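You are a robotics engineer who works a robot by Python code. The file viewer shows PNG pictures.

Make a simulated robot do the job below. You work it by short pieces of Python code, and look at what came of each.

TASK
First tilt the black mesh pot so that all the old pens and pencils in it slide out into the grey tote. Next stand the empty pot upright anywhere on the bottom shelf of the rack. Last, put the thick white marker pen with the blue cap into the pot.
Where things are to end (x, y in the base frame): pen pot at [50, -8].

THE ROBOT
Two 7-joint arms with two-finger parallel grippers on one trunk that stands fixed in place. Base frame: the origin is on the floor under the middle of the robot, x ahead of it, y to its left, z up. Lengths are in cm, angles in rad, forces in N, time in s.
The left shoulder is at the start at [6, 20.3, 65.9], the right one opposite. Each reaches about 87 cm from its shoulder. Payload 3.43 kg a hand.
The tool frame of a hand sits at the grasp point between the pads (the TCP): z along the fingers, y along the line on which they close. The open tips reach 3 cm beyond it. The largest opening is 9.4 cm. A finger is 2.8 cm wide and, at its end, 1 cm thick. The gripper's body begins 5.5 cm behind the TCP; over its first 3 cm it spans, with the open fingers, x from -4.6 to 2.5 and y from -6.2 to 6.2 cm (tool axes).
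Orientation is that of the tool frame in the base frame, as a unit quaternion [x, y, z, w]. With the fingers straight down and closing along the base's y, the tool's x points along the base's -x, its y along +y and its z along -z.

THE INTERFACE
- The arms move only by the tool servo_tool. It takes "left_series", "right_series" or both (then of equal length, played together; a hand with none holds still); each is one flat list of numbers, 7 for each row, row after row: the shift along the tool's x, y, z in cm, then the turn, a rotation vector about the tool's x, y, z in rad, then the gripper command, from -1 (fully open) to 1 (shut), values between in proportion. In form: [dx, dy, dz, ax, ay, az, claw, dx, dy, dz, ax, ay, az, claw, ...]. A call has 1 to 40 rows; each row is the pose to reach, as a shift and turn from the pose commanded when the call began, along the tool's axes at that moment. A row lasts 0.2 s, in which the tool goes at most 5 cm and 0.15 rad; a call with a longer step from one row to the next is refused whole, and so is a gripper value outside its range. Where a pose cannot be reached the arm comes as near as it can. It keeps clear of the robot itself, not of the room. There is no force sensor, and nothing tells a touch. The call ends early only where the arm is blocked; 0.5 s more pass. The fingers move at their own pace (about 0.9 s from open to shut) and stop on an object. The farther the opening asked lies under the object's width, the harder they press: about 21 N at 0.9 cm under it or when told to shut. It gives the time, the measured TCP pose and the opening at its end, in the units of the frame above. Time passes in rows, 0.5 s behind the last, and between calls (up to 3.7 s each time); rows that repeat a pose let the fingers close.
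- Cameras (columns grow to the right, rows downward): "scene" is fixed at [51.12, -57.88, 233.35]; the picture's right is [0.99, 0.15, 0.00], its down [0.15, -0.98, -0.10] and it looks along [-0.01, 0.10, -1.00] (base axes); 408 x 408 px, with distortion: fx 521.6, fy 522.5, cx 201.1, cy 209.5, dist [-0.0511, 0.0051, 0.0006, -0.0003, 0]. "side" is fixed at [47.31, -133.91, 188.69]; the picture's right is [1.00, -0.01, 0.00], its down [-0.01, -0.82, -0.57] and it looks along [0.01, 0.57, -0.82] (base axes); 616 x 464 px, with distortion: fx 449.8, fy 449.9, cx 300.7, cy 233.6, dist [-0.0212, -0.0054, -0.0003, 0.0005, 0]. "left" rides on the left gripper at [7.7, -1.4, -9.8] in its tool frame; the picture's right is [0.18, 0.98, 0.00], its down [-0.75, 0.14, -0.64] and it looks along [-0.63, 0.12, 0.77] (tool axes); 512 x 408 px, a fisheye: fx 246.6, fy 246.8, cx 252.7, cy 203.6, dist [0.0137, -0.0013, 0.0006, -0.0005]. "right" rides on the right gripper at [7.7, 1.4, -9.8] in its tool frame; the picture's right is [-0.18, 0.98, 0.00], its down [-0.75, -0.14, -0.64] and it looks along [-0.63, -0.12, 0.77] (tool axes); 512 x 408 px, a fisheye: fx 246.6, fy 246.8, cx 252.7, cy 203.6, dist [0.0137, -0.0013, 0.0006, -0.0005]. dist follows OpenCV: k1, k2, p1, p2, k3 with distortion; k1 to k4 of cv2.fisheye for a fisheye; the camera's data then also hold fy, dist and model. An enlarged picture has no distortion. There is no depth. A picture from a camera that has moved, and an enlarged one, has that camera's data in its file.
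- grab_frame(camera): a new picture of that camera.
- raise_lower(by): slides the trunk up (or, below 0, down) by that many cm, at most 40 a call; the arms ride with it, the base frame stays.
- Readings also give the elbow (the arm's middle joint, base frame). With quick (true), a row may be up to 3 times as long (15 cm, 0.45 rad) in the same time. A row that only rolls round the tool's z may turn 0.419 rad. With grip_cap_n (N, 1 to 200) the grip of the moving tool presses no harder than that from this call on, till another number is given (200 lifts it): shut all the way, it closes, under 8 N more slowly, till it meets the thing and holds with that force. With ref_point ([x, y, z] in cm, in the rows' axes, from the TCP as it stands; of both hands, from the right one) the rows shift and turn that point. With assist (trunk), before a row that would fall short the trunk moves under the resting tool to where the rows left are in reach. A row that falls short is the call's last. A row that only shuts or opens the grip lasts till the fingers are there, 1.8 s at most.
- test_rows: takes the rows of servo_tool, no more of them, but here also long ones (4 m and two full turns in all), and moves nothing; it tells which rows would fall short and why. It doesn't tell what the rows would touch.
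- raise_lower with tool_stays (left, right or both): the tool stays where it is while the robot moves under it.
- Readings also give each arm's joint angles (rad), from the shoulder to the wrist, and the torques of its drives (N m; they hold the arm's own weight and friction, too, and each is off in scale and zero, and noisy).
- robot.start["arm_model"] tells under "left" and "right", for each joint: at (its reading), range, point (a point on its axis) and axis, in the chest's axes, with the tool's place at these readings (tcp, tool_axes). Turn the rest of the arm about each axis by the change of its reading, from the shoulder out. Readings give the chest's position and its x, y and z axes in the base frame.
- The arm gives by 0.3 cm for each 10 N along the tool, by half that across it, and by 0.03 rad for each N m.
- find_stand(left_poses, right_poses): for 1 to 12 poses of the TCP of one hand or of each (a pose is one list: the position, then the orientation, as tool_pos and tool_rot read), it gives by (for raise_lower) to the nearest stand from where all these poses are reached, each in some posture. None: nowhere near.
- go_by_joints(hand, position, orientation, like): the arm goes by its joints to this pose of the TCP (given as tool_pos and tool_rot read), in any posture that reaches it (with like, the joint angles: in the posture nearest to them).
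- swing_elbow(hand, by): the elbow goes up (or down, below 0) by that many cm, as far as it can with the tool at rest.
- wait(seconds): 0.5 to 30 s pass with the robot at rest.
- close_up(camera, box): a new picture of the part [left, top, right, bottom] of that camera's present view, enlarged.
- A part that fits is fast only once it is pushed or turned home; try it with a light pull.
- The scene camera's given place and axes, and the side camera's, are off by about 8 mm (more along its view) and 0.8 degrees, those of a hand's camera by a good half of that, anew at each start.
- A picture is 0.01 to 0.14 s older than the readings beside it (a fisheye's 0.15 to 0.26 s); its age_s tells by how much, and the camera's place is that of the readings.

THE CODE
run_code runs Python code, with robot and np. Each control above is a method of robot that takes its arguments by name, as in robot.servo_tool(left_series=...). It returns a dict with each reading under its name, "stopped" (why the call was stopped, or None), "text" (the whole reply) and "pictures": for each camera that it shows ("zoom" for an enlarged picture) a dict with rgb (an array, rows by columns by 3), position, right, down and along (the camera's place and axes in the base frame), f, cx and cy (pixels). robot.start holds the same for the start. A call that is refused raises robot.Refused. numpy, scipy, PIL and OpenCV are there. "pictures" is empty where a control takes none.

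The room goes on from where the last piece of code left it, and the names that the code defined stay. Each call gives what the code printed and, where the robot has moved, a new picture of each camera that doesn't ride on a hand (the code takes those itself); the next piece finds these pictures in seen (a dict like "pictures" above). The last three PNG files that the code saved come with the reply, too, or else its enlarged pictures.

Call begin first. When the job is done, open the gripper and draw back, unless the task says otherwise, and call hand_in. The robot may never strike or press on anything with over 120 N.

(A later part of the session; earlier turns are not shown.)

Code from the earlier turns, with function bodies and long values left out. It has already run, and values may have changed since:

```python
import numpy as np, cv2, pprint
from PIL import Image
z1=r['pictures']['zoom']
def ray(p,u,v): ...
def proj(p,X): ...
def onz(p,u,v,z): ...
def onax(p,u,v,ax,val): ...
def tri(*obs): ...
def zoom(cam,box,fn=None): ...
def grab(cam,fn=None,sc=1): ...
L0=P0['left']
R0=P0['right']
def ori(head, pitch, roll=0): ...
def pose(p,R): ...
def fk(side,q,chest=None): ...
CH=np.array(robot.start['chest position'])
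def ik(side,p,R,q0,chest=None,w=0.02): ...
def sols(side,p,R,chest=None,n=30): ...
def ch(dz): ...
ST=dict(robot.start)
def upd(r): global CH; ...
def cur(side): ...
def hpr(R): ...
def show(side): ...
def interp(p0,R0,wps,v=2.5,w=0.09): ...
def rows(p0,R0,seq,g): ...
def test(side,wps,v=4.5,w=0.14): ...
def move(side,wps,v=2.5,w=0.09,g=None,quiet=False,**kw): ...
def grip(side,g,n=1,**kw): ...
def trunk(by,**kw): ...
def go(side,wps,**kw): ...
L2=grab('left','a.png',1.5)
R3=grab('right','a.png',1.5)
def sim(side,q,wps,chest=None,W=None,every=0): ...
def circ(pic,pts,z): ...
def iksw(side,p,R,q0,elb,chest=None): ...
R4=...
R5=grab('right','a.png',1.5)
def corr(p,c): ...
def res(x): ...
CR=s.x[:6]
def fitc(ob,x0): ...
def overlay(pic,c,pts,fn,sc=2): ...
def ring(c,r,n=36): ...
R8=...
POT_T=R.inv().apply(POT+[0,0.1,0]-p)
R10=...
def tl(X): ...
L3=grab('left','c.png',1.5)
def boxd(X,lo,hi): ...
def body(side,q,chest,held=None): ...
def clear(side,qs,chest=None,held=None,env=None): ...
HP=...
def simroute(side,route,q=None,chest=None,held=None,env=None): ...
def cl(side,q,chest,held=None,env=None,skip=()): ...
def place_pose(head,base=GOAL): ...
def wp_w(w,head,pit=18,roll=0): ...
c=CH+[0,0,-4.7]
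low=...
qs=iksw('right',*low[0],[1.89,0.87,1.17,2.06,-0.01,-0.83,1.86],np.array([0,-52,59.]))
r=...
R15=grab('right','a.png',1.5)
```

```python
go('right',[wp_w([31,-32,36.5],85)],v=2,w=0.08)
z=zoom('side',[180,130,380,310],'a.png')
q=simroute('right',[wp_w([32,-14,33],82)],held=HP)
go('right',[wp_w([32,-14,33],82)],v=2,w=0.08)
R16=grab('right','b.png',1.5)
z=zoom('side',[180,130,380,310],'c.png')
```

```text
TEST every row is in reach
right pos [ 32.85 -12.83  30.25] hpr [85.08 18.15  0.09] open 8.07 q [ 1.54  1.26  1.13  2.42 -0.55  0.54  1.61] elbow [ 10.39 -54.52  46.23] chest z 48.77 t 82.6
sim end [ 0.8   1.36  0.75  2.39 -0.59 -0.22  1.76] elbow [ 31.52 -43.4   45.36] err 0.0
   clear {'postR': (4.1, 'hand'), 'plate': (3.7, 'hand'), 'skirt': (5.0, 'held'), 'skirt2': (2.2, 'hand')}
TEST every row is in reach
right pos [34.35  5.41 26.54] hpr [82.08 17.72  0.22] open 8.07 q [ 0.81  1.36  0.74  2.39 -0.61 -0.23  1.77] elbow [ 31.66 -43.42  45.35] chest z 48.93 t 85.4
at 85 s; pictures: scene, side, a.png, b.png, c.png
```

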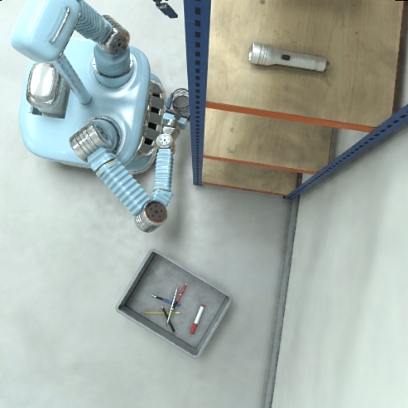

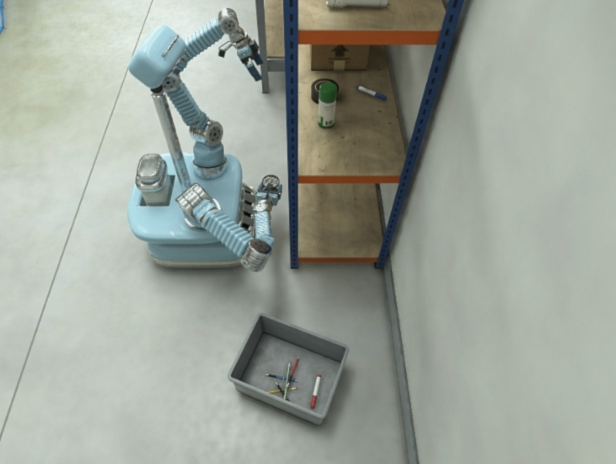

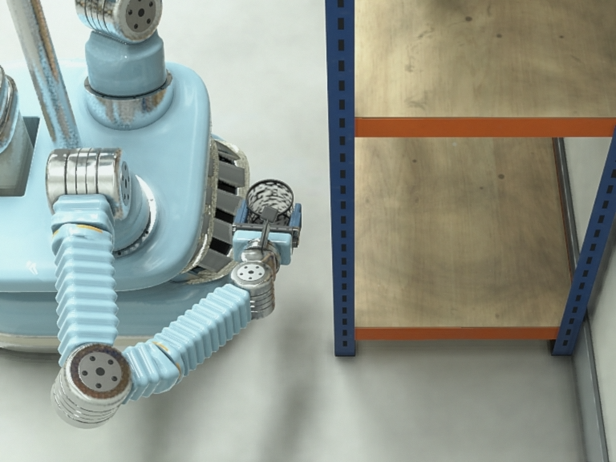

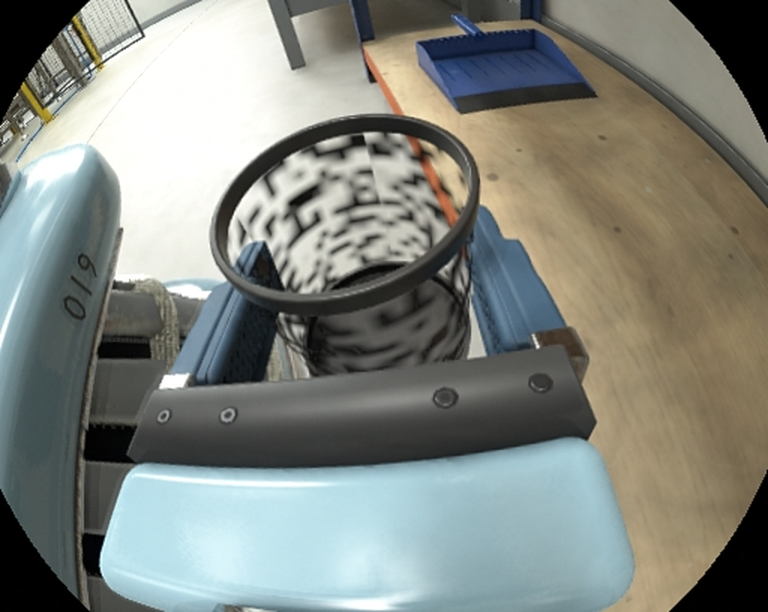

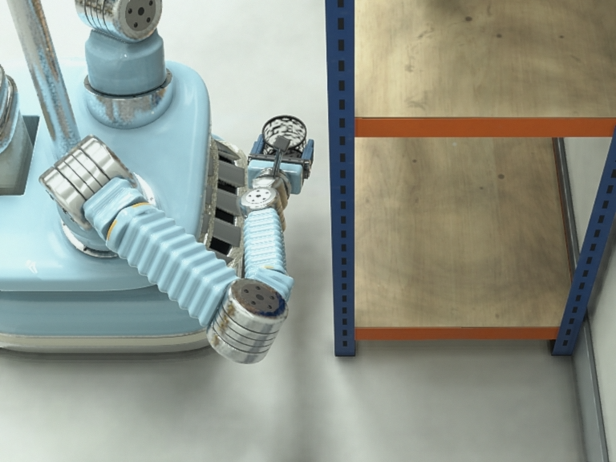

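```python
za=zoom('right',[300,20,500,220],'a.png')
w1=[wp_w([32.3,-11,31],60),wp_w([32.3,-9,29],38)]
q=simroute('right',w1,held=HP)
go('right',w1,v=2,w=0.08)
R17=grab('right','b.png',1.5)
w2=[wp_w([32,-8,27.5],19),wp_w([31.5,-8,26.5],0)]
q=simroute('right',w2,held=HP)
go('right',w2,v=2,w=0.08)
R18=grab('right','c.png',1.5)
```

```text
sim end [ 0.7   1.43  0.7   2.32 -0.46 -0.64  1.76] elbow [ 33.73 -40.14  43.9 ] err 0.0
   clear {'postR': (4.8, 'fore'), 'plate': (4.9, 'hand'), 'skirt': (5.0, 'held'), 'skirt2': (2.0, 'hand')}
sim end [ 0.7   1.54  0.71  2.26 -0.36 -1.01  1.74] elbow [ 33.78 -38.77  40.35] err 0.0
   clear {'postR': (4.5, 'fore'), 'bot': (6.7, 'held'), 'plate': (5.6, 'wrist'), 'skirt': (6.8, 'hand'), 'skirt2': (3.4, 'wrist')}
TEST every row is in reach
right pos [47.78  2.93 22.86] hpr [37.81 17.93 -0.14] open 8.07 q [ 0.7   1.54  0.71  2.26 -0.36 -1.01  1.74] elbow [ 33.76 -38.78  40.7 ] chest z 48.84 t 88.2
sim end [ 0.75  1.64  0.73  2.23 -0.34 -1.3   1.74] elbow [ 32.73 -38.48  36.88] err 0.0
   clear {'postR': (4.4, 'fore'), 'bot': (5.2, 'held'), 'plate': (3.7, 'upper'), 'skirt': (5.5, 'wrist'), 'skirt2': (2.7, 'wrist')}
sim end [ 0.82  1.72  0.75  2.22 -0.34 -1.59  1.75] elbow [ 30.82 -39.    33.97] err 0.0
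   clear {'postR': (3.5, 'hand'), 'bot': (4.2, 'held'), 'plate': (2.1, 'upper'), 'skirt': (4.4, 'wrist'), 'skirt2': (2.0, 'wrist')}
TEST every row is in reach
right pos [51.27 -7.88 20.02] hpr [ 0.21 17.98 -0.21] open 8.07 q [ 0.81  1.72  0.74  2.21 -0.35 -1.58  1.75] elbow [ 30.94 -38.86  34.31] chest z 49.23 t 90.8
at 91 s; pictures: scene, side, a.png, b.png, c.png
```

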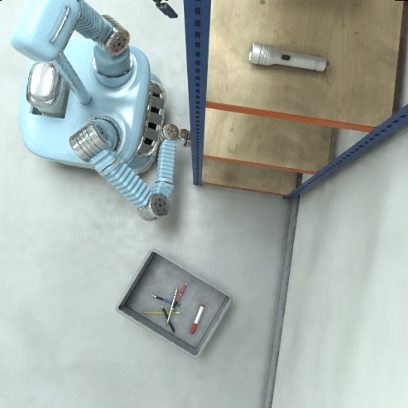

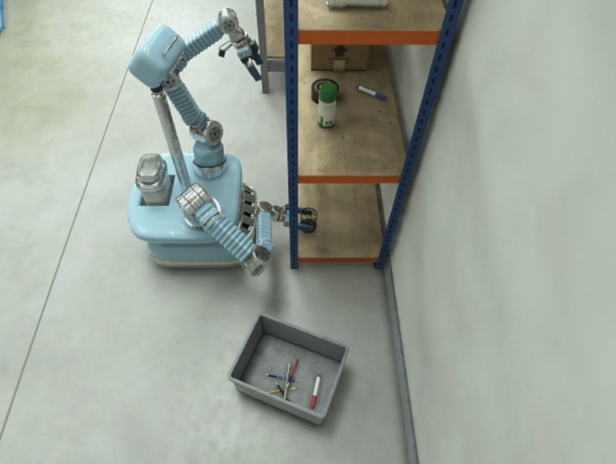

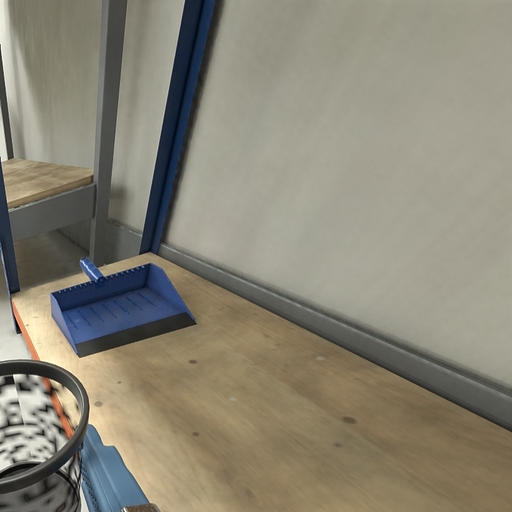

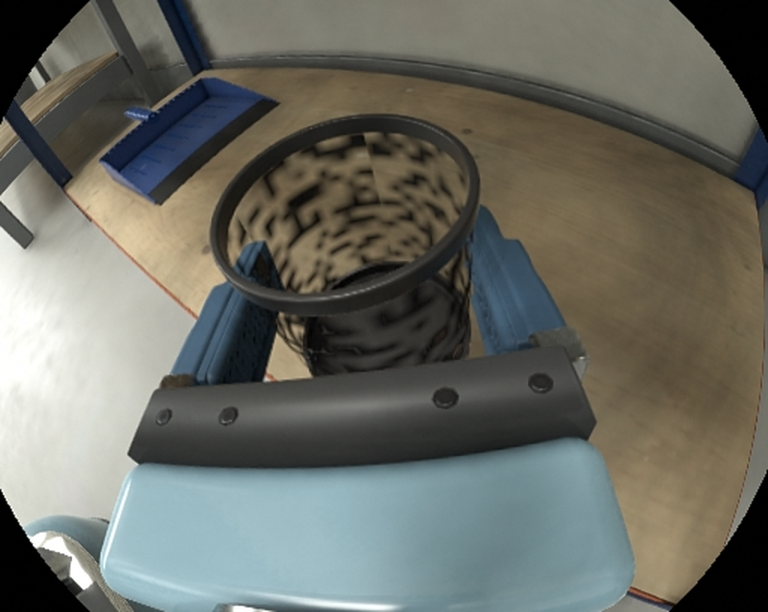

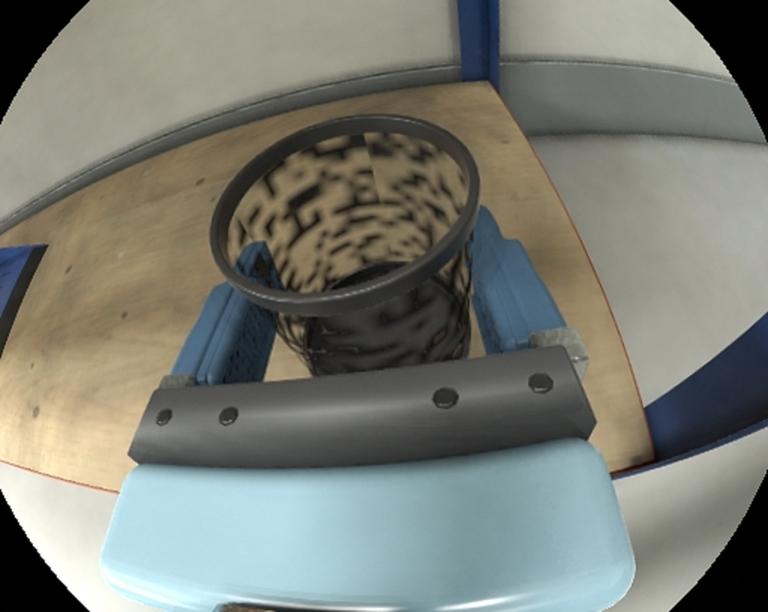

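```python
def C(p): return corr(p,CR)
def h(p,u,v,s=1.5): return (C(p),(u+0.5)/s-0.5,(v+0.5)/s-0.5)
print('dustpan lip L',tri(h(R15,403,61),h(R16,461,112),h(R17,158,204),(C(za),79,357)))
print('dustpan lip R',tri(h(R15,499,46),h(R16,597,96),h(R17,279,102),h(R18,48,244),(C(za),197,323)))
print('knot1',tri((C(za),349,420),h(R17,468,160),h(R18,200,181)))
print('knot2',tri((C(za),195,434),h(R18,124,314)))
print('knot3',tri((C(za),193,361),h(R18,68,269)))
print('knot4',tri(h(R17,206,250),h(R18,36,411)))
for zz in (10,10.4,10.8):
    print(zz,'front',[onz(*h(R18,u,v),zz)[0].round(2) for u,v in((5,462),(115,492),(615,472))],[onz(*h(R17,u,v),zz)[0].round(2) for u,v in((90,218),(190,312),(640,590))],'side',[onz(*h(R18,u,v),zz)[1].round(2) for u,v in((545,170),(600,283),(645,410))],[onz(*h(R17,u,v),zz)[1].round(2) for u,v in((762,380),(735,515))])
zb=zoom('side',[240,180,340,260],'a.png')
```

```text
dustpan lip L (array([51.96, 44.11,  9.52]), [0.06, 0.12, 0.1, 0.16])
dustpan lip R (array([76.77, 44.5 ,  9.16]), [0.31, 0.17, 0.09, 0.37, 0.14])
knot1 (array([72.35, 10.52, 11.81]), [1.44, 1.79, 1.12])
knot2 (array([60.94, 18.24,  8.51]), [0.05, 0.05])
knot3 (array([70.15, 34.15,  8.52]), [0.03, 0.03])
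knot4 (array([50.67, 30.64,  8.15]), [0.16, 0.16])
10 front [np.float64(44.4), np.float64(44.33), np.float64(44.34)] [np.float64(44.26), np.float64(44.16), np.float64(44.19)] side [np.float64(-22.56), np.float64(-22.56), np.float64(-22.65)] [np.float64(-22.47), np.float64(-22.46)]
10.4 front [np.float64(44.39), np.float64(44.33), np.float64(44.34)] [np.float64(44.24), np.float64(44.15), np.float64(44.18)] side [np.float64(-22.31), np.float64(-22.31), np.float64(-22.4)] [np.float64(-22.13), np.float64(-22.12)]
10.8 front [np.float64(44.39), np.float64(44.32), np.float64(44.34)] [np.float64(44.23), np.float64(44.14), np.float64(44.17)] side [np.float64(-22.06), np.float64(-22.07), np.float64(-22.16)] [np.float64(-21.79), np.float64(-21.79)]
at 91 s; pictures: a.png
```

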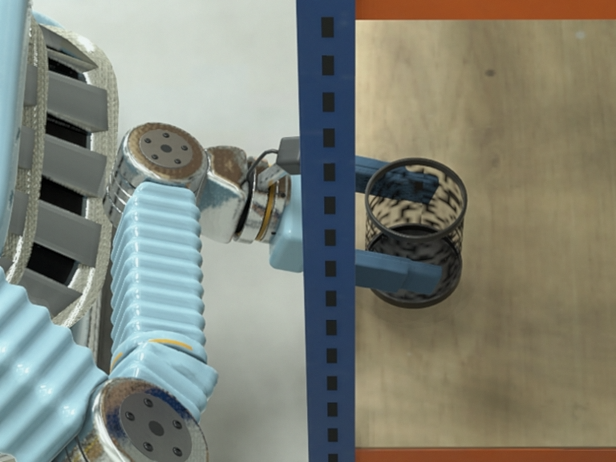

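```python
print('mid side edge',[onz(*h(R5,u,v),66.6)[:2] for u,v in((440,128),(540,245),(605,305))],[onz(*h(R4,u,v),66.6)[:2] for u,v in((365,84),(420,120),(468,157))],[onz(*h(R8,u,v),66.6)[:2] for u,v in((530,258),(620,385),(660,440))])
print('mid front edge',[onz(*h(R4,u,v),66.6)[:2] for u,v in((468,192),(275,295),(0,462))])
for x in (49,48,47,46,45):
    p,R=place_pose(0,[x+1.15,-8,9.5]);print(p);test('right',[(p+[0,0,2],R),(p,R)])
```

```text
mid side edge [array([ 67.99, -22.29]), array([ 52.16, -21.08]), array([ 46.35, -21.99])] [array([ 69.8 , -22.21]), array([ 56.7 , -22.27]), array([ 48.26, -22.1 ])] [array([ 60.51, -22.22]), array([ 52.18, -21.97]), array([ 48.81, -22.22])]
mid front edge [array([ 44.37, -19.08]), array([44.09, -1.56]), array([44.67, 35.35])]
[49.01 -8.01 15.04]
TEST every row is in reach
[48.01 -8.01 15.04]
TEST every row is in reach
[47.01 -8.01 15.04]
TEST every row is in reach
[46.01 -8.01 15.04]
TEST every row is in reach
[45.01 -8.01 15.04]
TEST every row is in reach
at 91 s; pictures: scene, side
```

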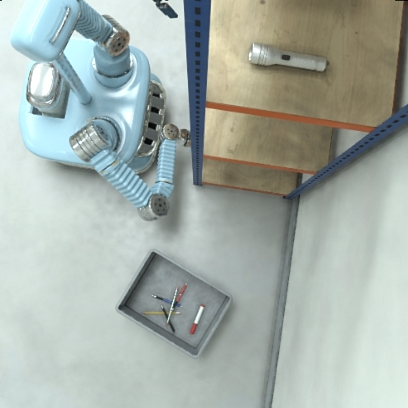

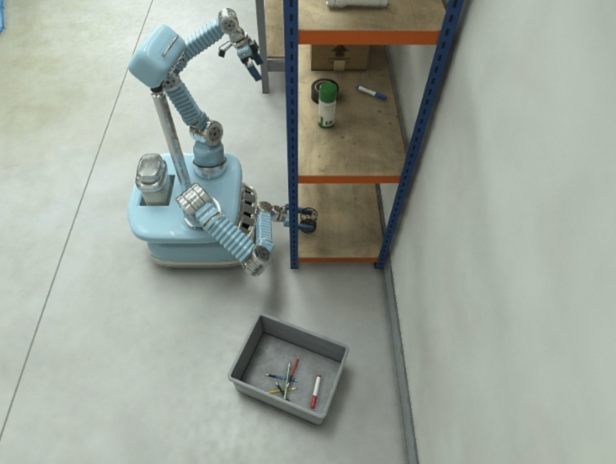

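```python
for u,v in ((178,310),(180,355),(172,290)):
    print([onax(*h(R16,u,v),0,x) for x in (26.5,27.3)])
print('side',[onax(zb,118,v,1,y) for v,y in((90,8),(130,0),(170,-5))])
print('wrist in side',onax(zb,108,190,1,-8),onax(zb,120,150,1,-8),onax(zb,208,165,1,-8),fk('right',ST['right_joint angles'])[2][5])
zc=zoom('scene',[130,85,210,165],'a.png')
```

```text
[array([26.5 ,  7.62, 26.32]), array([27.3 ,  6.79, 27.27])]
[array([26.5 ,  5.64, 25.87]), array([27.3 ,  4.99, 26.86])]
[array([26.5 ,  8.29, 26.93]), array([27.3 ,  7.4 , 27.82])]
side [array([27.03,  8.  , 16.08]), array([27.76,  0.  , 20.63]), array([28.07, -5.  , 21.71])]
wrist in side [27.51 -8.   22.99] [28.88 -8.   28.16] [35.68 -8.   26.16] [31.69 -7.96 26.62]
at 91 s; pictures: a.png
```

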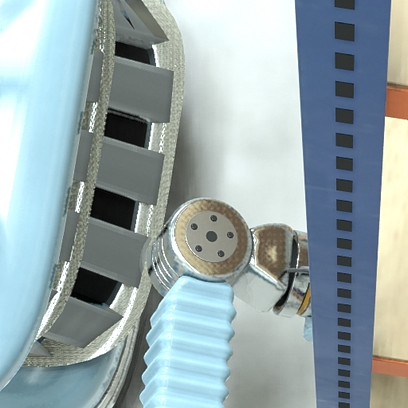

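```python
for zz in (15,20,26):
    print(zz,'L0',[onz(L0,u,v,zz) for u,v in((210,33),(250,40),(285,38))],'R0',[onz(C(R0),u,v,zz) for u,v in((295,44),(330,44),(360,38))])
    print('   scene',[onz(zc,u,v,zz) for u,v in((178,40),(183,90),(165,210),(130,325),(90,368))])
    print('   R15',[onz(*h(R15,u,v),zz) for u,v in((290,130),(300,190),(300,262))],'R16',[onz(*h(R16,u,v),zz) for u,v in((160,282),(178,310),(180,355))])
im=Image.fromarray(R16['rgb']).crop((0,120,220,408)).resize((660,864),Image.LANCZOS);im.save('a.png')
im=Image.fromarray(R15['rgb']).crop((60,40,260,260)).resize((800,880),Image.LANCZOS);im.save('b.png')
zd=zoom('side',[225,170,300,250],'c.png')
```

```text
15 L0 [array([ 26.03, -11.04,  15.  ]), array([26.53,  2.8 , 15.  ]), array([23.33, 14.24, 15.  ])] R0 [array([ 26.75, -11.42,  15.  ]), array([27.77,  1.07, 15.  ]), array([25.85, 12.68, 15.  ])]
   scene [array([24.96, 10.8 , 15.  ]), array([26.06,  6.58, 15.  ]), array([26.17, -3.88, 15.  ]), array([ 24.81, -14.04,  15.  ]), array([ 22.08, -18.15,  15.  ])]
   R15 [array([26.07, 14.83, 15.  ]), array([26.5 , -1.21, 15.  ]), array([ 25.44, -12.73,  15.  ])] R16 [array([14.08, 21.72, 15.  ]), array([16.99, 17.5 , 15.  ]), array([17.74, 12.83, 15.  ])]
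20 L0 [array([ 25.87, -10.25,  20.  ]), array([26.33,  2.81, 20.  ]), array([23.31, 13.62, 20.  ])] R0 [array([ 26.33, -12.19,  20.  ]), array([27.3 , -0.39, 20.  ]), array([25.48, 10.58, 20.  ])]
   scene [array([25.56,  9.23, 20.  ]), array([26.63,  5.1 , 20.  ]), array([26.74, -5.12, 20.  ]), array([ 25.41, -15.04,  20.  ]), array([ 22.74, -19.06,  20.  ])]
   R15 [array([27.28,  5.17, 20.  ]), array([27.63, -7.93, 20.  ]), array([ 26.77, -17.34,  20.  ])] R16 [array([18.94, 16.4 , 20.  ]), array([21.19, 13.14, 20.  ]), array([21.77,  9.52, 20.  ])]
26 L0 [array([25.67, -9.31, 26.  ]), array([26.1 ,  2.83, 26.  ]), array([23.29, 12.88, 26.  ])] R0 [array([ 25.83, -13.11,  26.  ]), array([26.73, -2.14, 26.  ]), array([25.04,  8.06, 26.  ])]
   scene [array([26.28,  7.34, 26.  ]), array([27.32,  3.33, 26.  ]), array([27.43, -6.6 , 26.  ]), array([ 26.14, -16.25,  26.  ]), array([ 23.54, -20.15,  26.  ])]
   R15 [array([28.73, -6.41, 26.  ]), array([ 28.98, -15.99,  26.  ]), array([ 28.36, -22.87,  26.  ])] R16 [array([24.77, 10.01, 26.  ]), array([26.23,  7.9 , 26.  ]), array([26.6 ,  5.56, 26.  ])]
at 91 s; pictures: a.png, b.png, c.png
```

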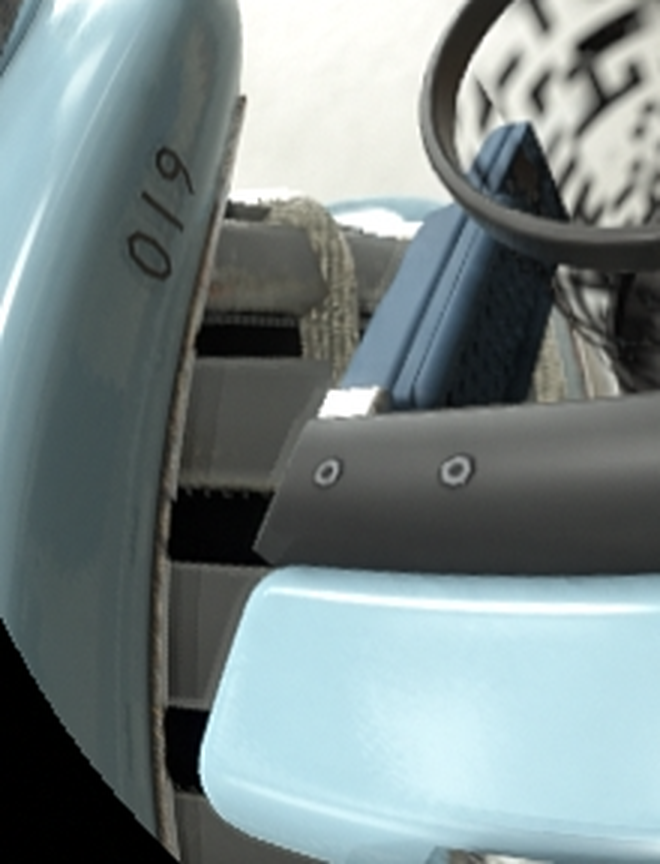

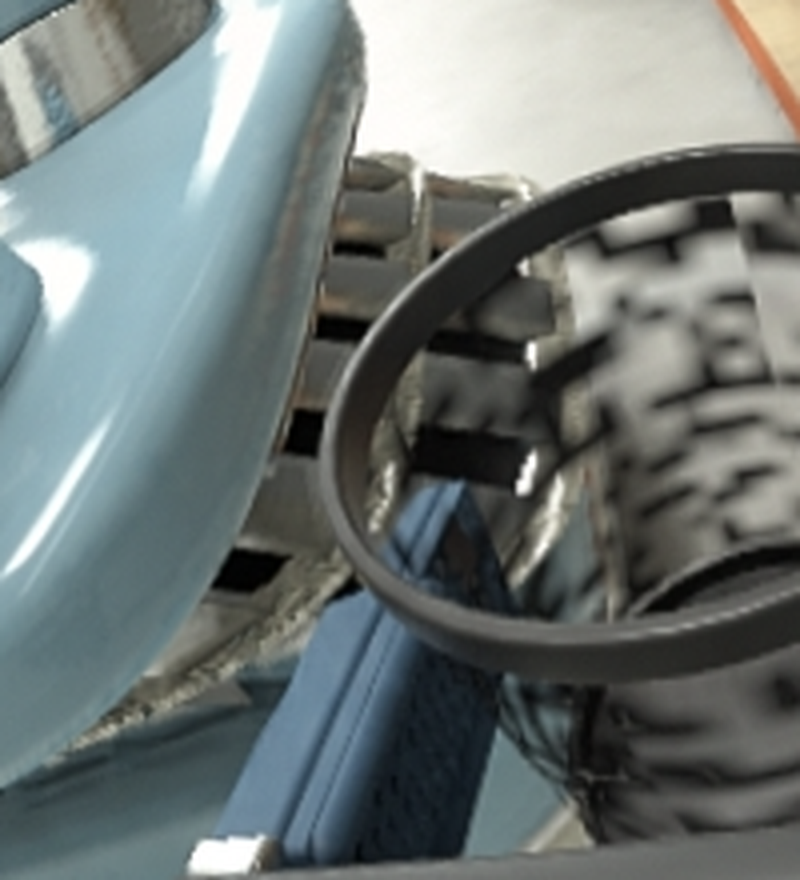

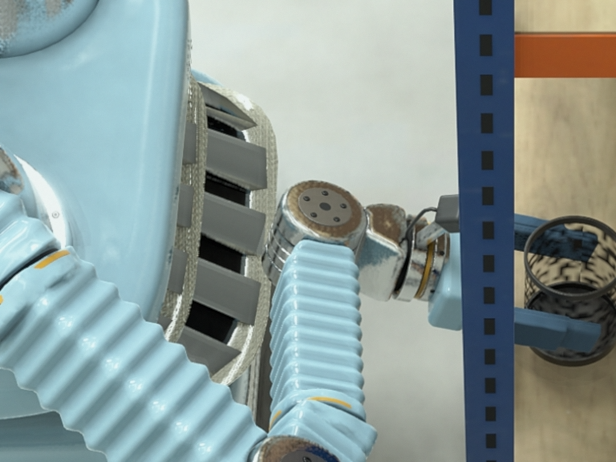

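```python
TG=np.array([50.8,-8.0,0])
def pp(z): return place_pose(6,TG+[0,0,z])
go('right',[pp(13.5),pp(11.6)],v=1.0,w=0.05)
move('right',[pp(11.6)],v=1.0)
Rref=grab('right')
def potbase():
    p,R=cur('right');return p+R.apply(POT_T)
def rimshift(a,b):
    A=cv2.cvtColor(a['rgb'],cv2.COLOR_RGB2GRAY).astype(float);B=cv2.cvtColor(b['rgb'],cv2.COLOR_RGB2GRAY).astype(float)
    out=[]
    for col in (225,245,265):
        pa=A[68:92,col-4:col+5].mean(1);pb=B[68:92,col-4:col+5].mean(1)
        def edge(p):
            g=np.diff(p);i=g.argmin();w=np.clip(-g[max(i-2,0):i+3],0,None);return (np.arange(max(i-2,0),max(i-2,0)+len(w))*w).sum()/w.sum()
        out.append(edge(pb)-edge(pa))
    return np.round(out,1)
print(potbase(),ST['right_joint torques'])
def step_down(d):
    p,R=cur('right');v=R.inv().apply([0,0,-d])
    upd(robot.servo_tool(right_series=[float(a) for a in v]+[0,0,0,1.0]+[float(a) for a in v]+[0,0,0,1.0]))
    print(potbase(),hpr(cur('right')[1]),ST['right_joint torques'],rimshift(Rref,grab('right')))
for i in range(3): step_down(0.35)
zd=zoom('side',[235,180,335,260],'a.png');grab('right','b.png',1.5);
```

```text
TEST every row is in reach
right pos [49.59 -8.21 17.09] hpr [ 5.81 18.17 -0.14] open 8.07 q [ 0.86  1.7   0.64  2.2  -0.44 -1.46  1.8 ] elbow [ 29.3  -40.52  34.15] chest z 49.23 t 92.4
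right pos [49.64 -8.06 17.2 ] hpr [ 5.97 17.76 -0.13] open 8.07 q [ 0.86  1.71  0.64  2.19 -0.45 -1.46  1.8 ] elbow [ 29.41 -40.44  33.68] chest z 49.23 t 93.0
[50.8  -7.94 11.67] [-5.45, -9.94, 7.71, 4.73, -1.29, -0.37, -0.06]
[50.69 -8.04 11.36] [ 5.9  17.69 -0.07] [-5.44, -10.04, 7.61, 4.88, -1.26, -0.37, 0.0] [0.1 0.  0.1]
[50.64 -7.92 10.92] [ 5.9  17.69 -0.07] [-5.2, -10.09, 7.27, 4.9, -1.32, -0.32, -0.01] [ 0.1 -0.   0.2]
[50.67 -7.91 10.67] [ 5.9  17.69 -0.07] [-5.03, -10.03, 7.14, 5.05, -1.32, -0.39, -0.01] [ 0.5 -0.   0.2]
at 95 s; pictures: scene, side, a.png, b.png
```

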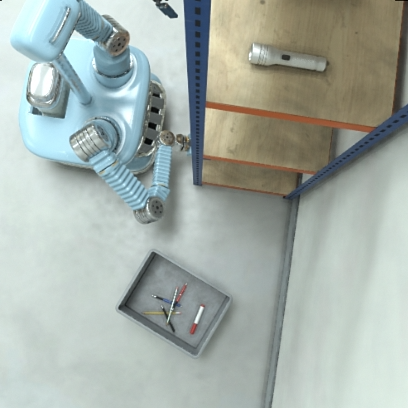

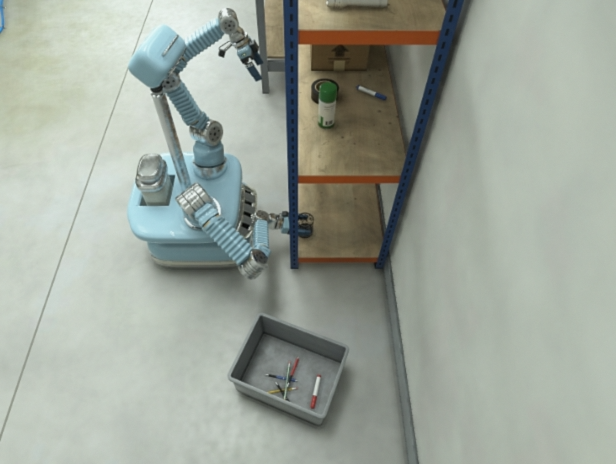

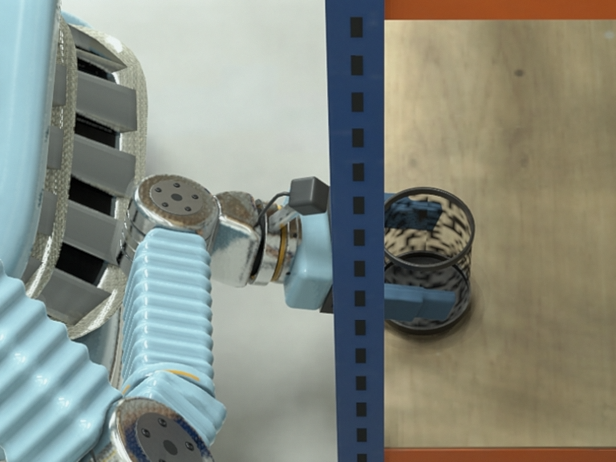

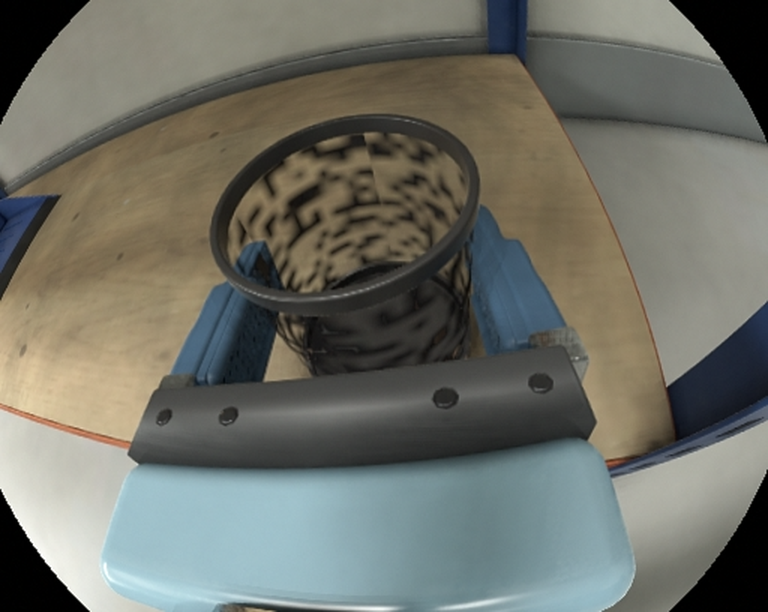

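```python
for i in range(5):
    t0=np.array(ST['right_joint torques']);step_down(0.25);t1=np.array(ST['right_joint torques'])
    if abs(t1[4]-t0[4])>0.25 or abs(t1[1]-t0[1])>0.8: print('contact');break
zd=zoom('side',[235,180,335,260],'a.png');R19=grab('right','b.png',1.5);
```

```text
[50.84 -8.21 10.45] [ 5.9  17.69 -0.07] [-4.86, -10.59, 7.11, 5.09, -1.32, -0.37, 0.0] [0.5 0.  0.2]
[50.83 -7.98 10.11] [ 5.9  17.69 -0.07] [-4.77, -9.99, 6.74, 4.7, -1.27, -0.33, 0.02] [0.5 0.  0.2]
[50.86 -7.98 10.07] [ 5.82 17.59 -0.  ] [-4.65, -9.02, 5.51, 4.0, -0.23, -0.2, -0.12] [-0.3 -0.2 -0.1]
contact
at 96 s; pictures: scene, side, a.png, b.png
```

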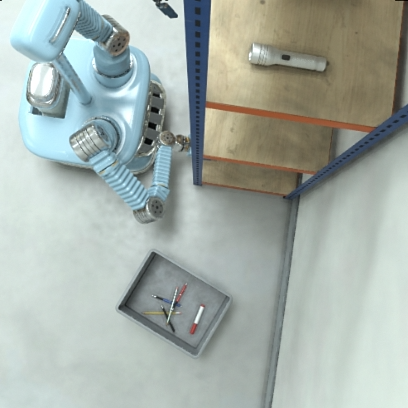

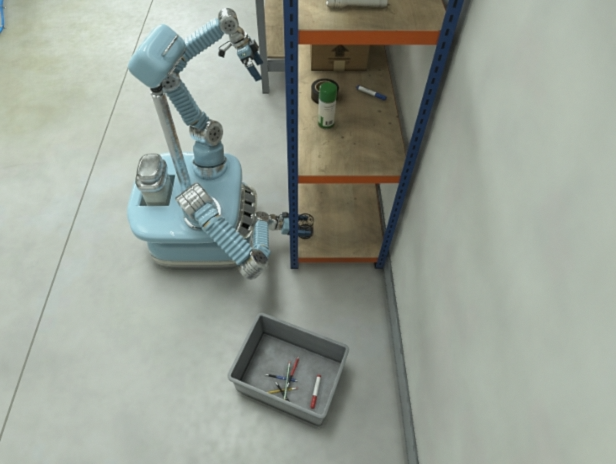

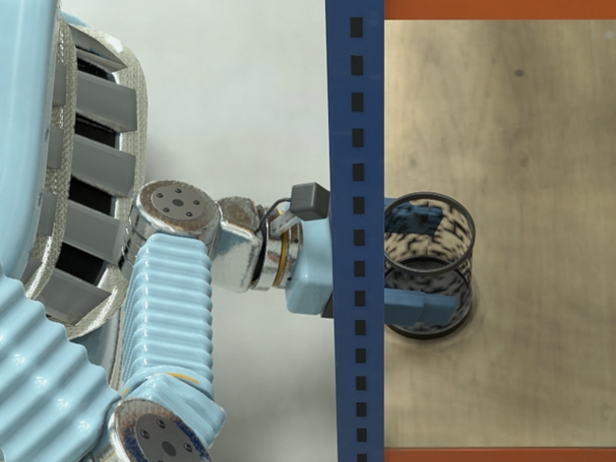

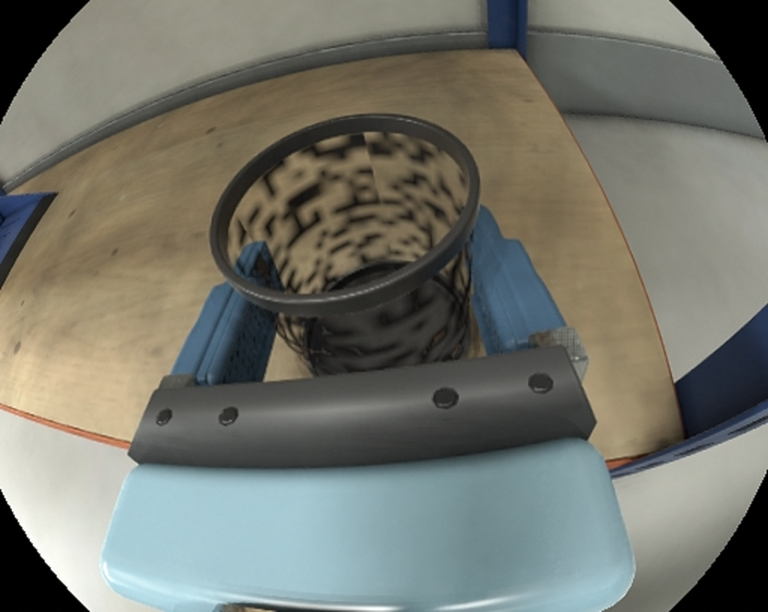

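```python
POT2=potbase();print(POT2)
grip('right',-1.0,n=4)
R20=grab('right','a.png',1.5)
p,R=cur('right')
w=[(p+[0,0,4],R),(p+[0,0,12],R)]
q=simroute('right',w)
go('right',w,v=1.2)
R21=grab('right');overlay(R21,CR,ring(POT2,4.05)+ring(POT2+[0,0,9.7],4.05),'b.png',1.5)
zd=zoom('side',[235,170,335,250],'c.png')
```

```text
[50.86 -7.98 10.07]
right pos [49.5  -8.09 15.4 ] hpr [ 6.09 17.52  0.12] open 9.4 q [ 0.87  1.73  0.61  2.15 -0.49 -1.45  1.83] elbow [ 29.16 -40.16  33.24] chest z 49.23 t 97.4
sim end [ 0.86  1.68  0.67  2.25 -0.42 -1.48  1.78] elbow [ 29.85 -40.68  34.87] err 0.0
   clear {'postR': (2.7, 'hand'), 'bot': (3.1, 'hand'), 'plate': (2.1, 'upper'), 'skirt': (-0.0, 'wrist'), 'skirt2': (0.6, 'wrist')}
sim end [ 0.84  1.58  0.84  2.41 -0.23 -1.56  1.68] elbow [ 31.1  -41.6   38.85] err 0.0
   clear {'postR': (2.7, 'hand'), 'bot': (6.8, 'hand'), 'plate': (3.2, 'upper'), 'skirt': (3.3, 'wrist'), 'skirt2': (0.6, 'wrist')}
TEST every row is in reach
right pos [49.53 -8.16 27.45] hpr [ 5.92 17.68  0.1 ] open 9.4 q [ 0.83  1.57  0.85  2.42 -0.22 -1.57  1.68] elbow [ 31.19 -41.85  38.84] chest z 48.98 t 100.2
at 100 s; pictures: scene, side, a.png, b.png, c.png
```

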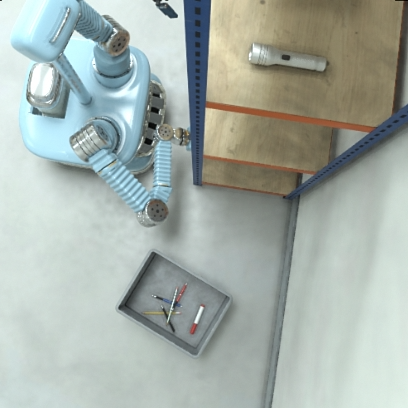

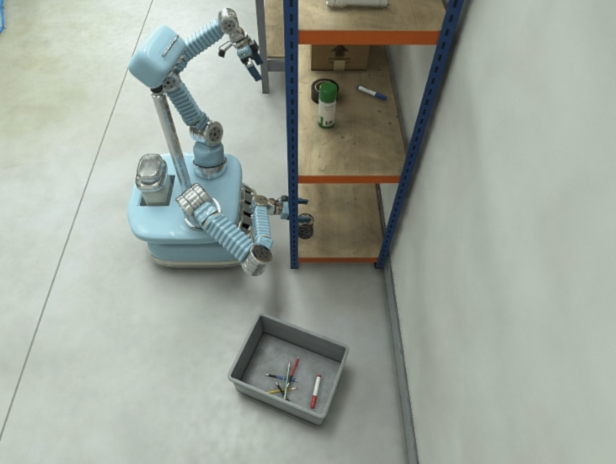

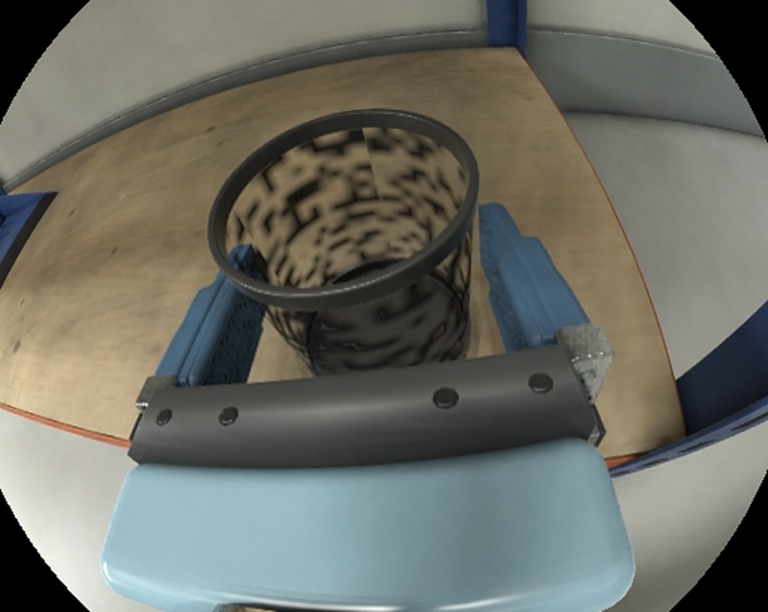

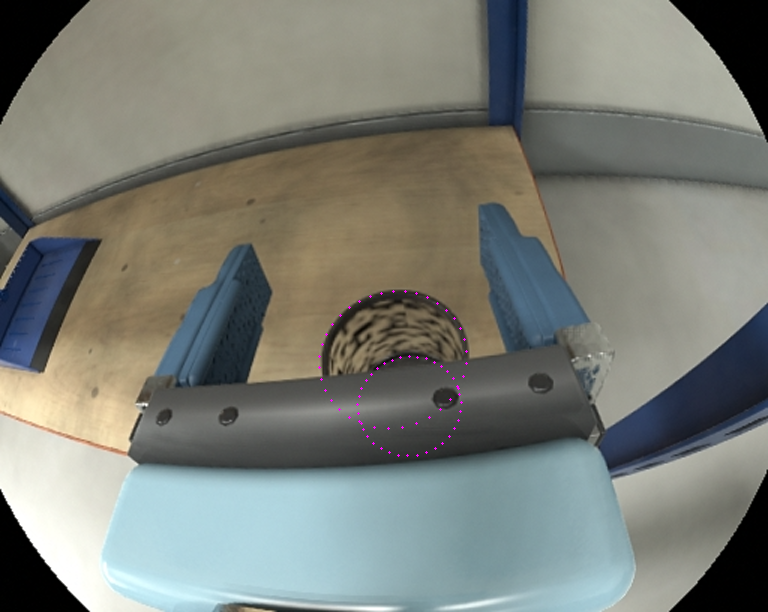

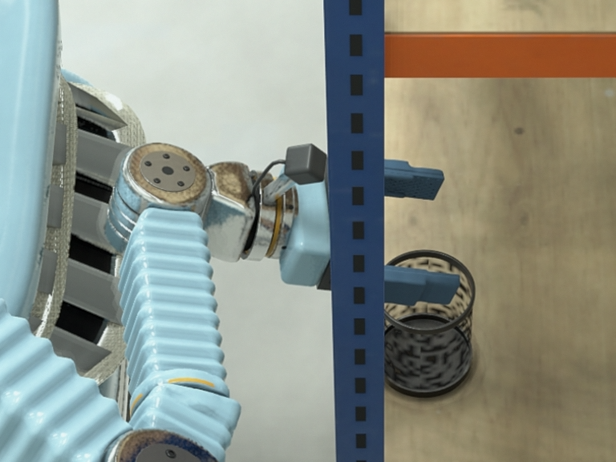

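```python
POTENV={'pot':([46.7,-12.1,10],[55,-3.9,19.8])}
back=[wp_w([31.5,-9.5,34.5],25),wp_w([32,-10,34.5],50),wp_w([32,-13,34.5],80),wp_w([31,-32,37],86),wp_w([28,-50,39],80),wp_w([25,-53,42],45),wp_w([22,-54,46],10)]
q=simroute('right',back,env=POTENV)
go('right',back[:3],v=2,w=0.09) and go('right',back[3:],v=2.5,w=0.1)
print('cap end',tri((z1,390,187),(L2,335/1.5,269/1.5),(L3,326/1.5,326/1.5),h(R4,95,182),h(R10,108,167)))
print('plug end',tri((z1,312,157),(L2,387/1.5,242/1.5),(L3,381/1.5,303/1.5),h(R3,125,168)))
print('tape',onz(L2,365/1.5,203/1.5,71.5),onz(z1,227,157,71.5),onz(*h(R4,38,283),71.5))
print('box',onz(L2,498/1.5,182/1.5,66.6),onz(z1,189,112,66.6),onz(z1,339,112,66.6),tri((L2,705/1.5,398/1.5),(L3,713/1.5,478/1.5)))
```

```text
sim end [ 0.76  1.51  0.86  2.38 -0.18 -1.25  1.66] elbow [ 32.97 -40.56  41.59] err 0.0
   clear {'postR': (2.8, 'hand'), 'pot': (5.9, 'finger'), 'plate': (3.6, 'wrist'), 'skirt2': (4.6, 'wrist')}
sim end [ 0.72  1.44  0.82  2.38 -0.24 -0.83  1.64] elbow [ 33.68 -40.38  44.08] err 0.0
   clear {'postR': (4.9, 'fore'), 'pot': (6.3, 'hand'), 'plate': (4.9, 'wrist'), 'skirt2': (5.9, 'wrist')}
sim end [ 0.79  1.36  0.79  2.4  -0.4  -0.27  1.62] elbow [ 31.99 -42.84  45.78] err 0.0
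   clear {'postR': (5.0, 'fore'), 'pot': (6.7, 'hand'), 'plate': (5.2, 'wrist'), 'skirt': (7.9, 'hand'), 'skirt2': (3.1, 'hand')}
sim end [ 1.51  1.21  1.08  2.42 -0.44  0.51  1.49] elbow [ 11.18 -54.45  47.97] err 0.0
   clear {'postR': (4.3, 'hand'), 'plate': (3.4, 'hand'), 'skirt': (7.9, 'hand'), 'skirt2': (2.8, 'hand')}
sim end [ 1.91  1.15  1.3   2.14 -0.29  1.07  1.31] elbow [ -1.31 -54.02  50.92] err 0.0
   clear {'postR': (4.6, 'finger'), 'plate': (2.7, 'hand'), 'skirt2': (3.0, 'hand')}
sim end [ 2.05  1.13  1.43  2.13 -0.15  0.64  1.45] elbow [ -5.2  -52.83  52.26] err 0.0
   clear {'plate': (3.9, 'finger')}
sim end [ 2.18  1.07  1.54  2.17 -0.02  0.14  1.59] elbow [ -8.33 -51.09  55.43] err 0.0
   clear {}
TEST every row is in reach
right pos [35.29  6.17 28.31] hpr [80.19 17.95  0.02] open 9.4 q [ 0.8   1.36  0.81  2.41 -0.36 -0.27  1.58] elbow [ 31.67 -43.01  46.  ] chest z 48.98 t 104.1
TEST every row is in reach
right pos [ 41.31 -50.45  39.57] hpr [ 9.81 18.2   0.17] open 9.4 q [2.18 1.06 1.54 2.17 0.03 0.13 1.55] elbow [ -8.29 -51.11  55.88] chest z 49.16 t 110.6
cap end (array([84.36, 19.48, 66.49]), [0.7, 0.45, 0.04, 0.46, 0.33])
plug end (array([73.25, 27.81, 65.96]), [0.93, 0.63, 0.35, 1.46])
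tape [56.88 22.72 71.5 ] [58.74 19.29 71.5 ] [58.23 21.47 71.5 ]
box [52.71 40.35 66.6 ] [53.5  37.22 66.6 ] [77.91 36.99 66.6 ] (array([52.4 , 74.82, 95.71]), [0.02, 0.02])
at 111 s; pictures: scene, side
```

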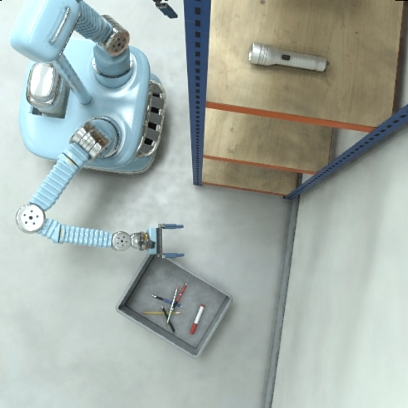

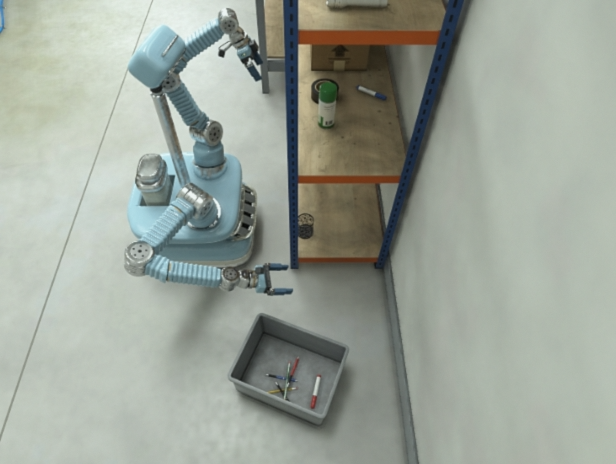

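```python
trunk(19.5);show('left');show('right')
ENV2={'box':([52.3,39.3,66],[78.5,76,96]),'can':([55,1.5,66],[62,8.7,85]),'tape':([52.5,16.5,66],[62.7,27,71.8])}
for pit in (50,55,60,65):
    print(pit,robot.find_stand(left_poses=[pose([74.4,25.7,70.2],ori(-36,pit,180))])['text'])
app=[([45,22,95],ori(-10,58,180)),([60,22,86],ori(-20,55,180)),([72,25,78],ori(-36,55,180)),([74.4,25.7,70.2],ori(-36,55,180))]
q=simroute('left',app,env=ENV2)
test('left',app)
```

```text
trunk None [0.07, -0.1, 68.4] [-24.2, 0.8]
left pos [ 30.77  22.15 100.87] hpr [   0.53   65.04 -179.47] open 9.41 q [-2.24  0.63 -2.44  1.49  0.16  1.63 -0.22] elbow [ -3.33  15.61 101.22] chest z 68.4 t 113.5
right pos [ 41.28 -50.48  58.92] hpr [ 9.81 18.2   0.17] open 9.4 q [ 2.18  1.07  1.54  2.17 -0.05  0.14  1.63] elbow [ -8.21 -50.75  75.  ] chest z 68.4 t 113.5
50 by: 0.0
55 by: 0.0
60 by: None
65 by: None
sim end [-2.05  0.36 -2.09  1.55  0.11  1.22 -0.27] elbow [  3.95  21.33 102.94] err 0.0
   clear {'top': (5.1, 'wrist')}
sim end [-0.94  0.4  -1.13  1.4   0.35  0.99 -0.61] elbow [ 17.44  21.41 101.04] err 0.0
   clear {'top': (3.9, 'wrist'), 'can': (6.7, 'finger')}
sim end [-0.27  0.79 -0.78  0.83  0.7   1.22 -1.01] elbow [31.96 23.49 91.  ] err 0.0
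   clear {'box': (2.4, 'wrist'), 'can': (6.7, 'finger'), 'tape': (6.6, 'finger')}
sim end [-0.2   0.89 -0.73  0.87  0.76  1.1  -1.1 ] elbow [34.25 23.82 88.  ] err 0.0
   clear {'mid': (0.6, 'finger'), 'wall': (6.3, 'finger'), 'box': (1.7, 'wrist'), 'tape': (3.1, 'cam')}
TEST every row is in reach
at 113 s; pictures: scene, side
```

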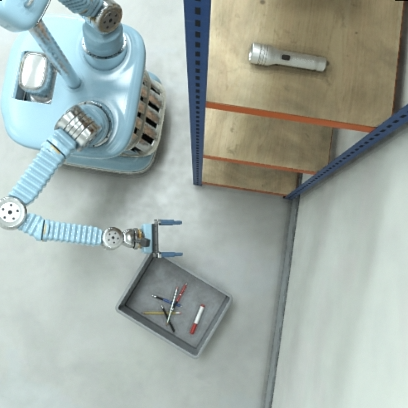

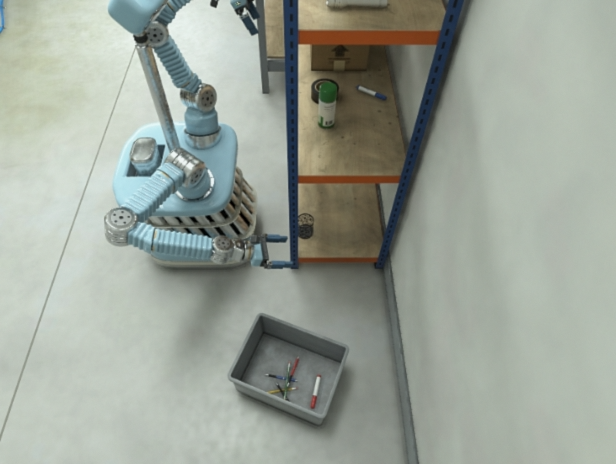

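```python
w=[([40,22,88],ori(-5,58,180))]
q=simroute('left',w,env=ENV2);go('left',w,v=3)
L4=grab('left','a.png',1.5);zl4=zoom('left',[190,160,310,280])
w=[([58,23,83],ori(-15,57,180))]
q=simroute('left',w,env=ENV2);go('left',w,v=2.5)
L5=grab('left','b.png',1.5)
Image.fromarray(zl4['rgb']).save('c.png')
```

```text
sim end [-2.23  0.57 -2.35  1.93  0.22  1.03 -0.33] elbow [ -1.98  17.09 101.94] err 0.0
   clear {}
TEST every row is in reach
left pos [40.25 21.83 88.17] hpr [ -5.37  58.16 179.52] open 9.41 q [-1.98  0.72 -2.32  1.93  0.48  1.11 -0.57] elbow [  0.03  10.56 101.37] chest z 68.55 t 115.4
sim end [-1.13  0.5  -1.44  1.55  0.51  0.94 -0.68] elbow [ 16.45  17.59 101.45] err 0.0
   clear {'can': (7.4, 'finger')}
TEST every row is in reach
left pos [57.88 23.06 82.98] hpr [ -14.49   56.85 -179.61] open 9.41 q [-1.15  0.48 -1.44  1.57  0.49  0.93 -0.67] elbow [ 16.13  17.97 101.45] chest z 68.55 t 117.9
at 118 s; pictures: scene, side, a.png, b.png, c.png
```

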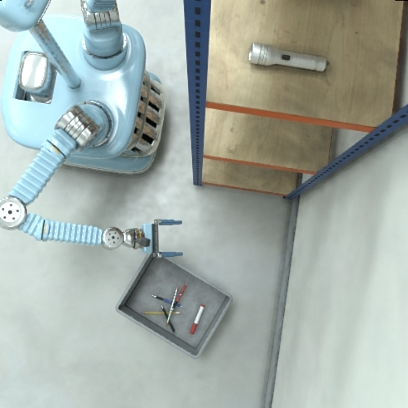

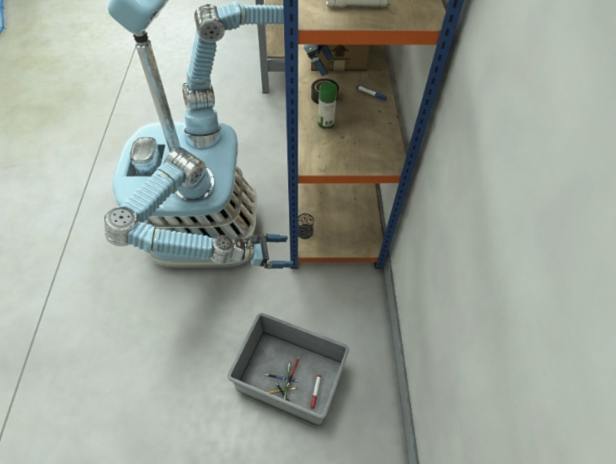

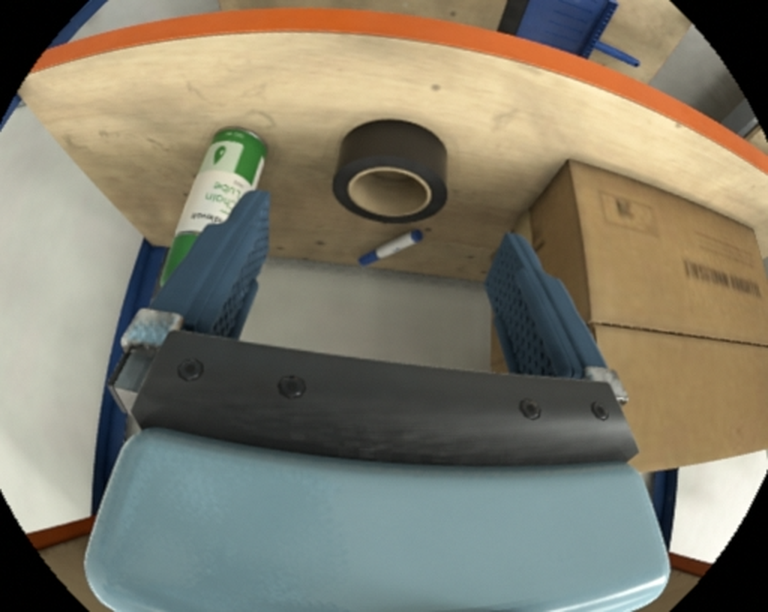

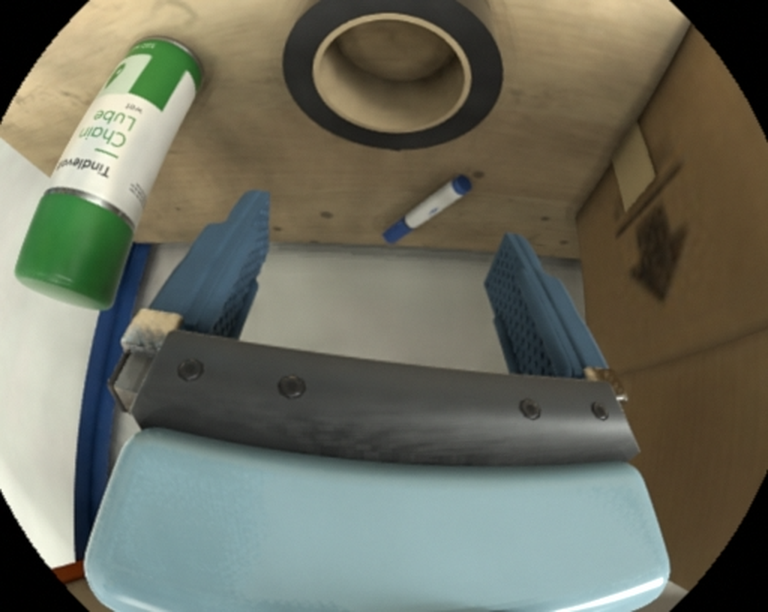

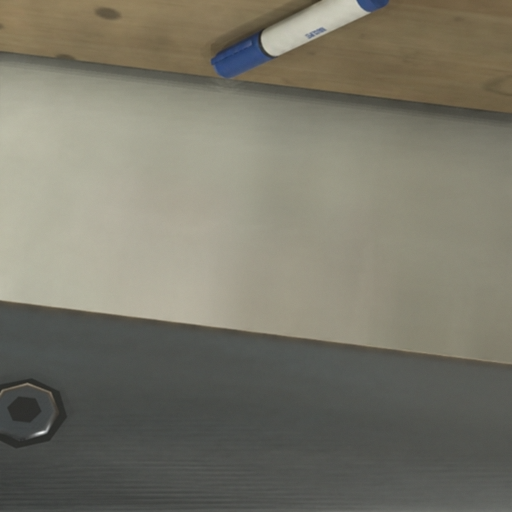

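```python
zl5=zoom('left',[160,80,360,220],'a.png');print(zl5['rgb'].shape)
zl6=zoom('left',[240,105,330,175],'b.png')
p,R=cur('left')
for s_ in (-1,1):
    for x in (-1.4,1.4): print(s_,x,proj(zl5,p+R.apply([x,s_*4.7,3])))
ze=zoom('side',[330,60,410,130],'c.png')
```

```text
(512, 512, 3)
-1 -1.4 [ 61.9  331.63]
-1 1.4 [ 60.28 238.45]
1 -1.4 [380.17 380.69]
1 1.4 [417.19 300.58]
at 118 s; pictures: a.png, b.png, c.png
```

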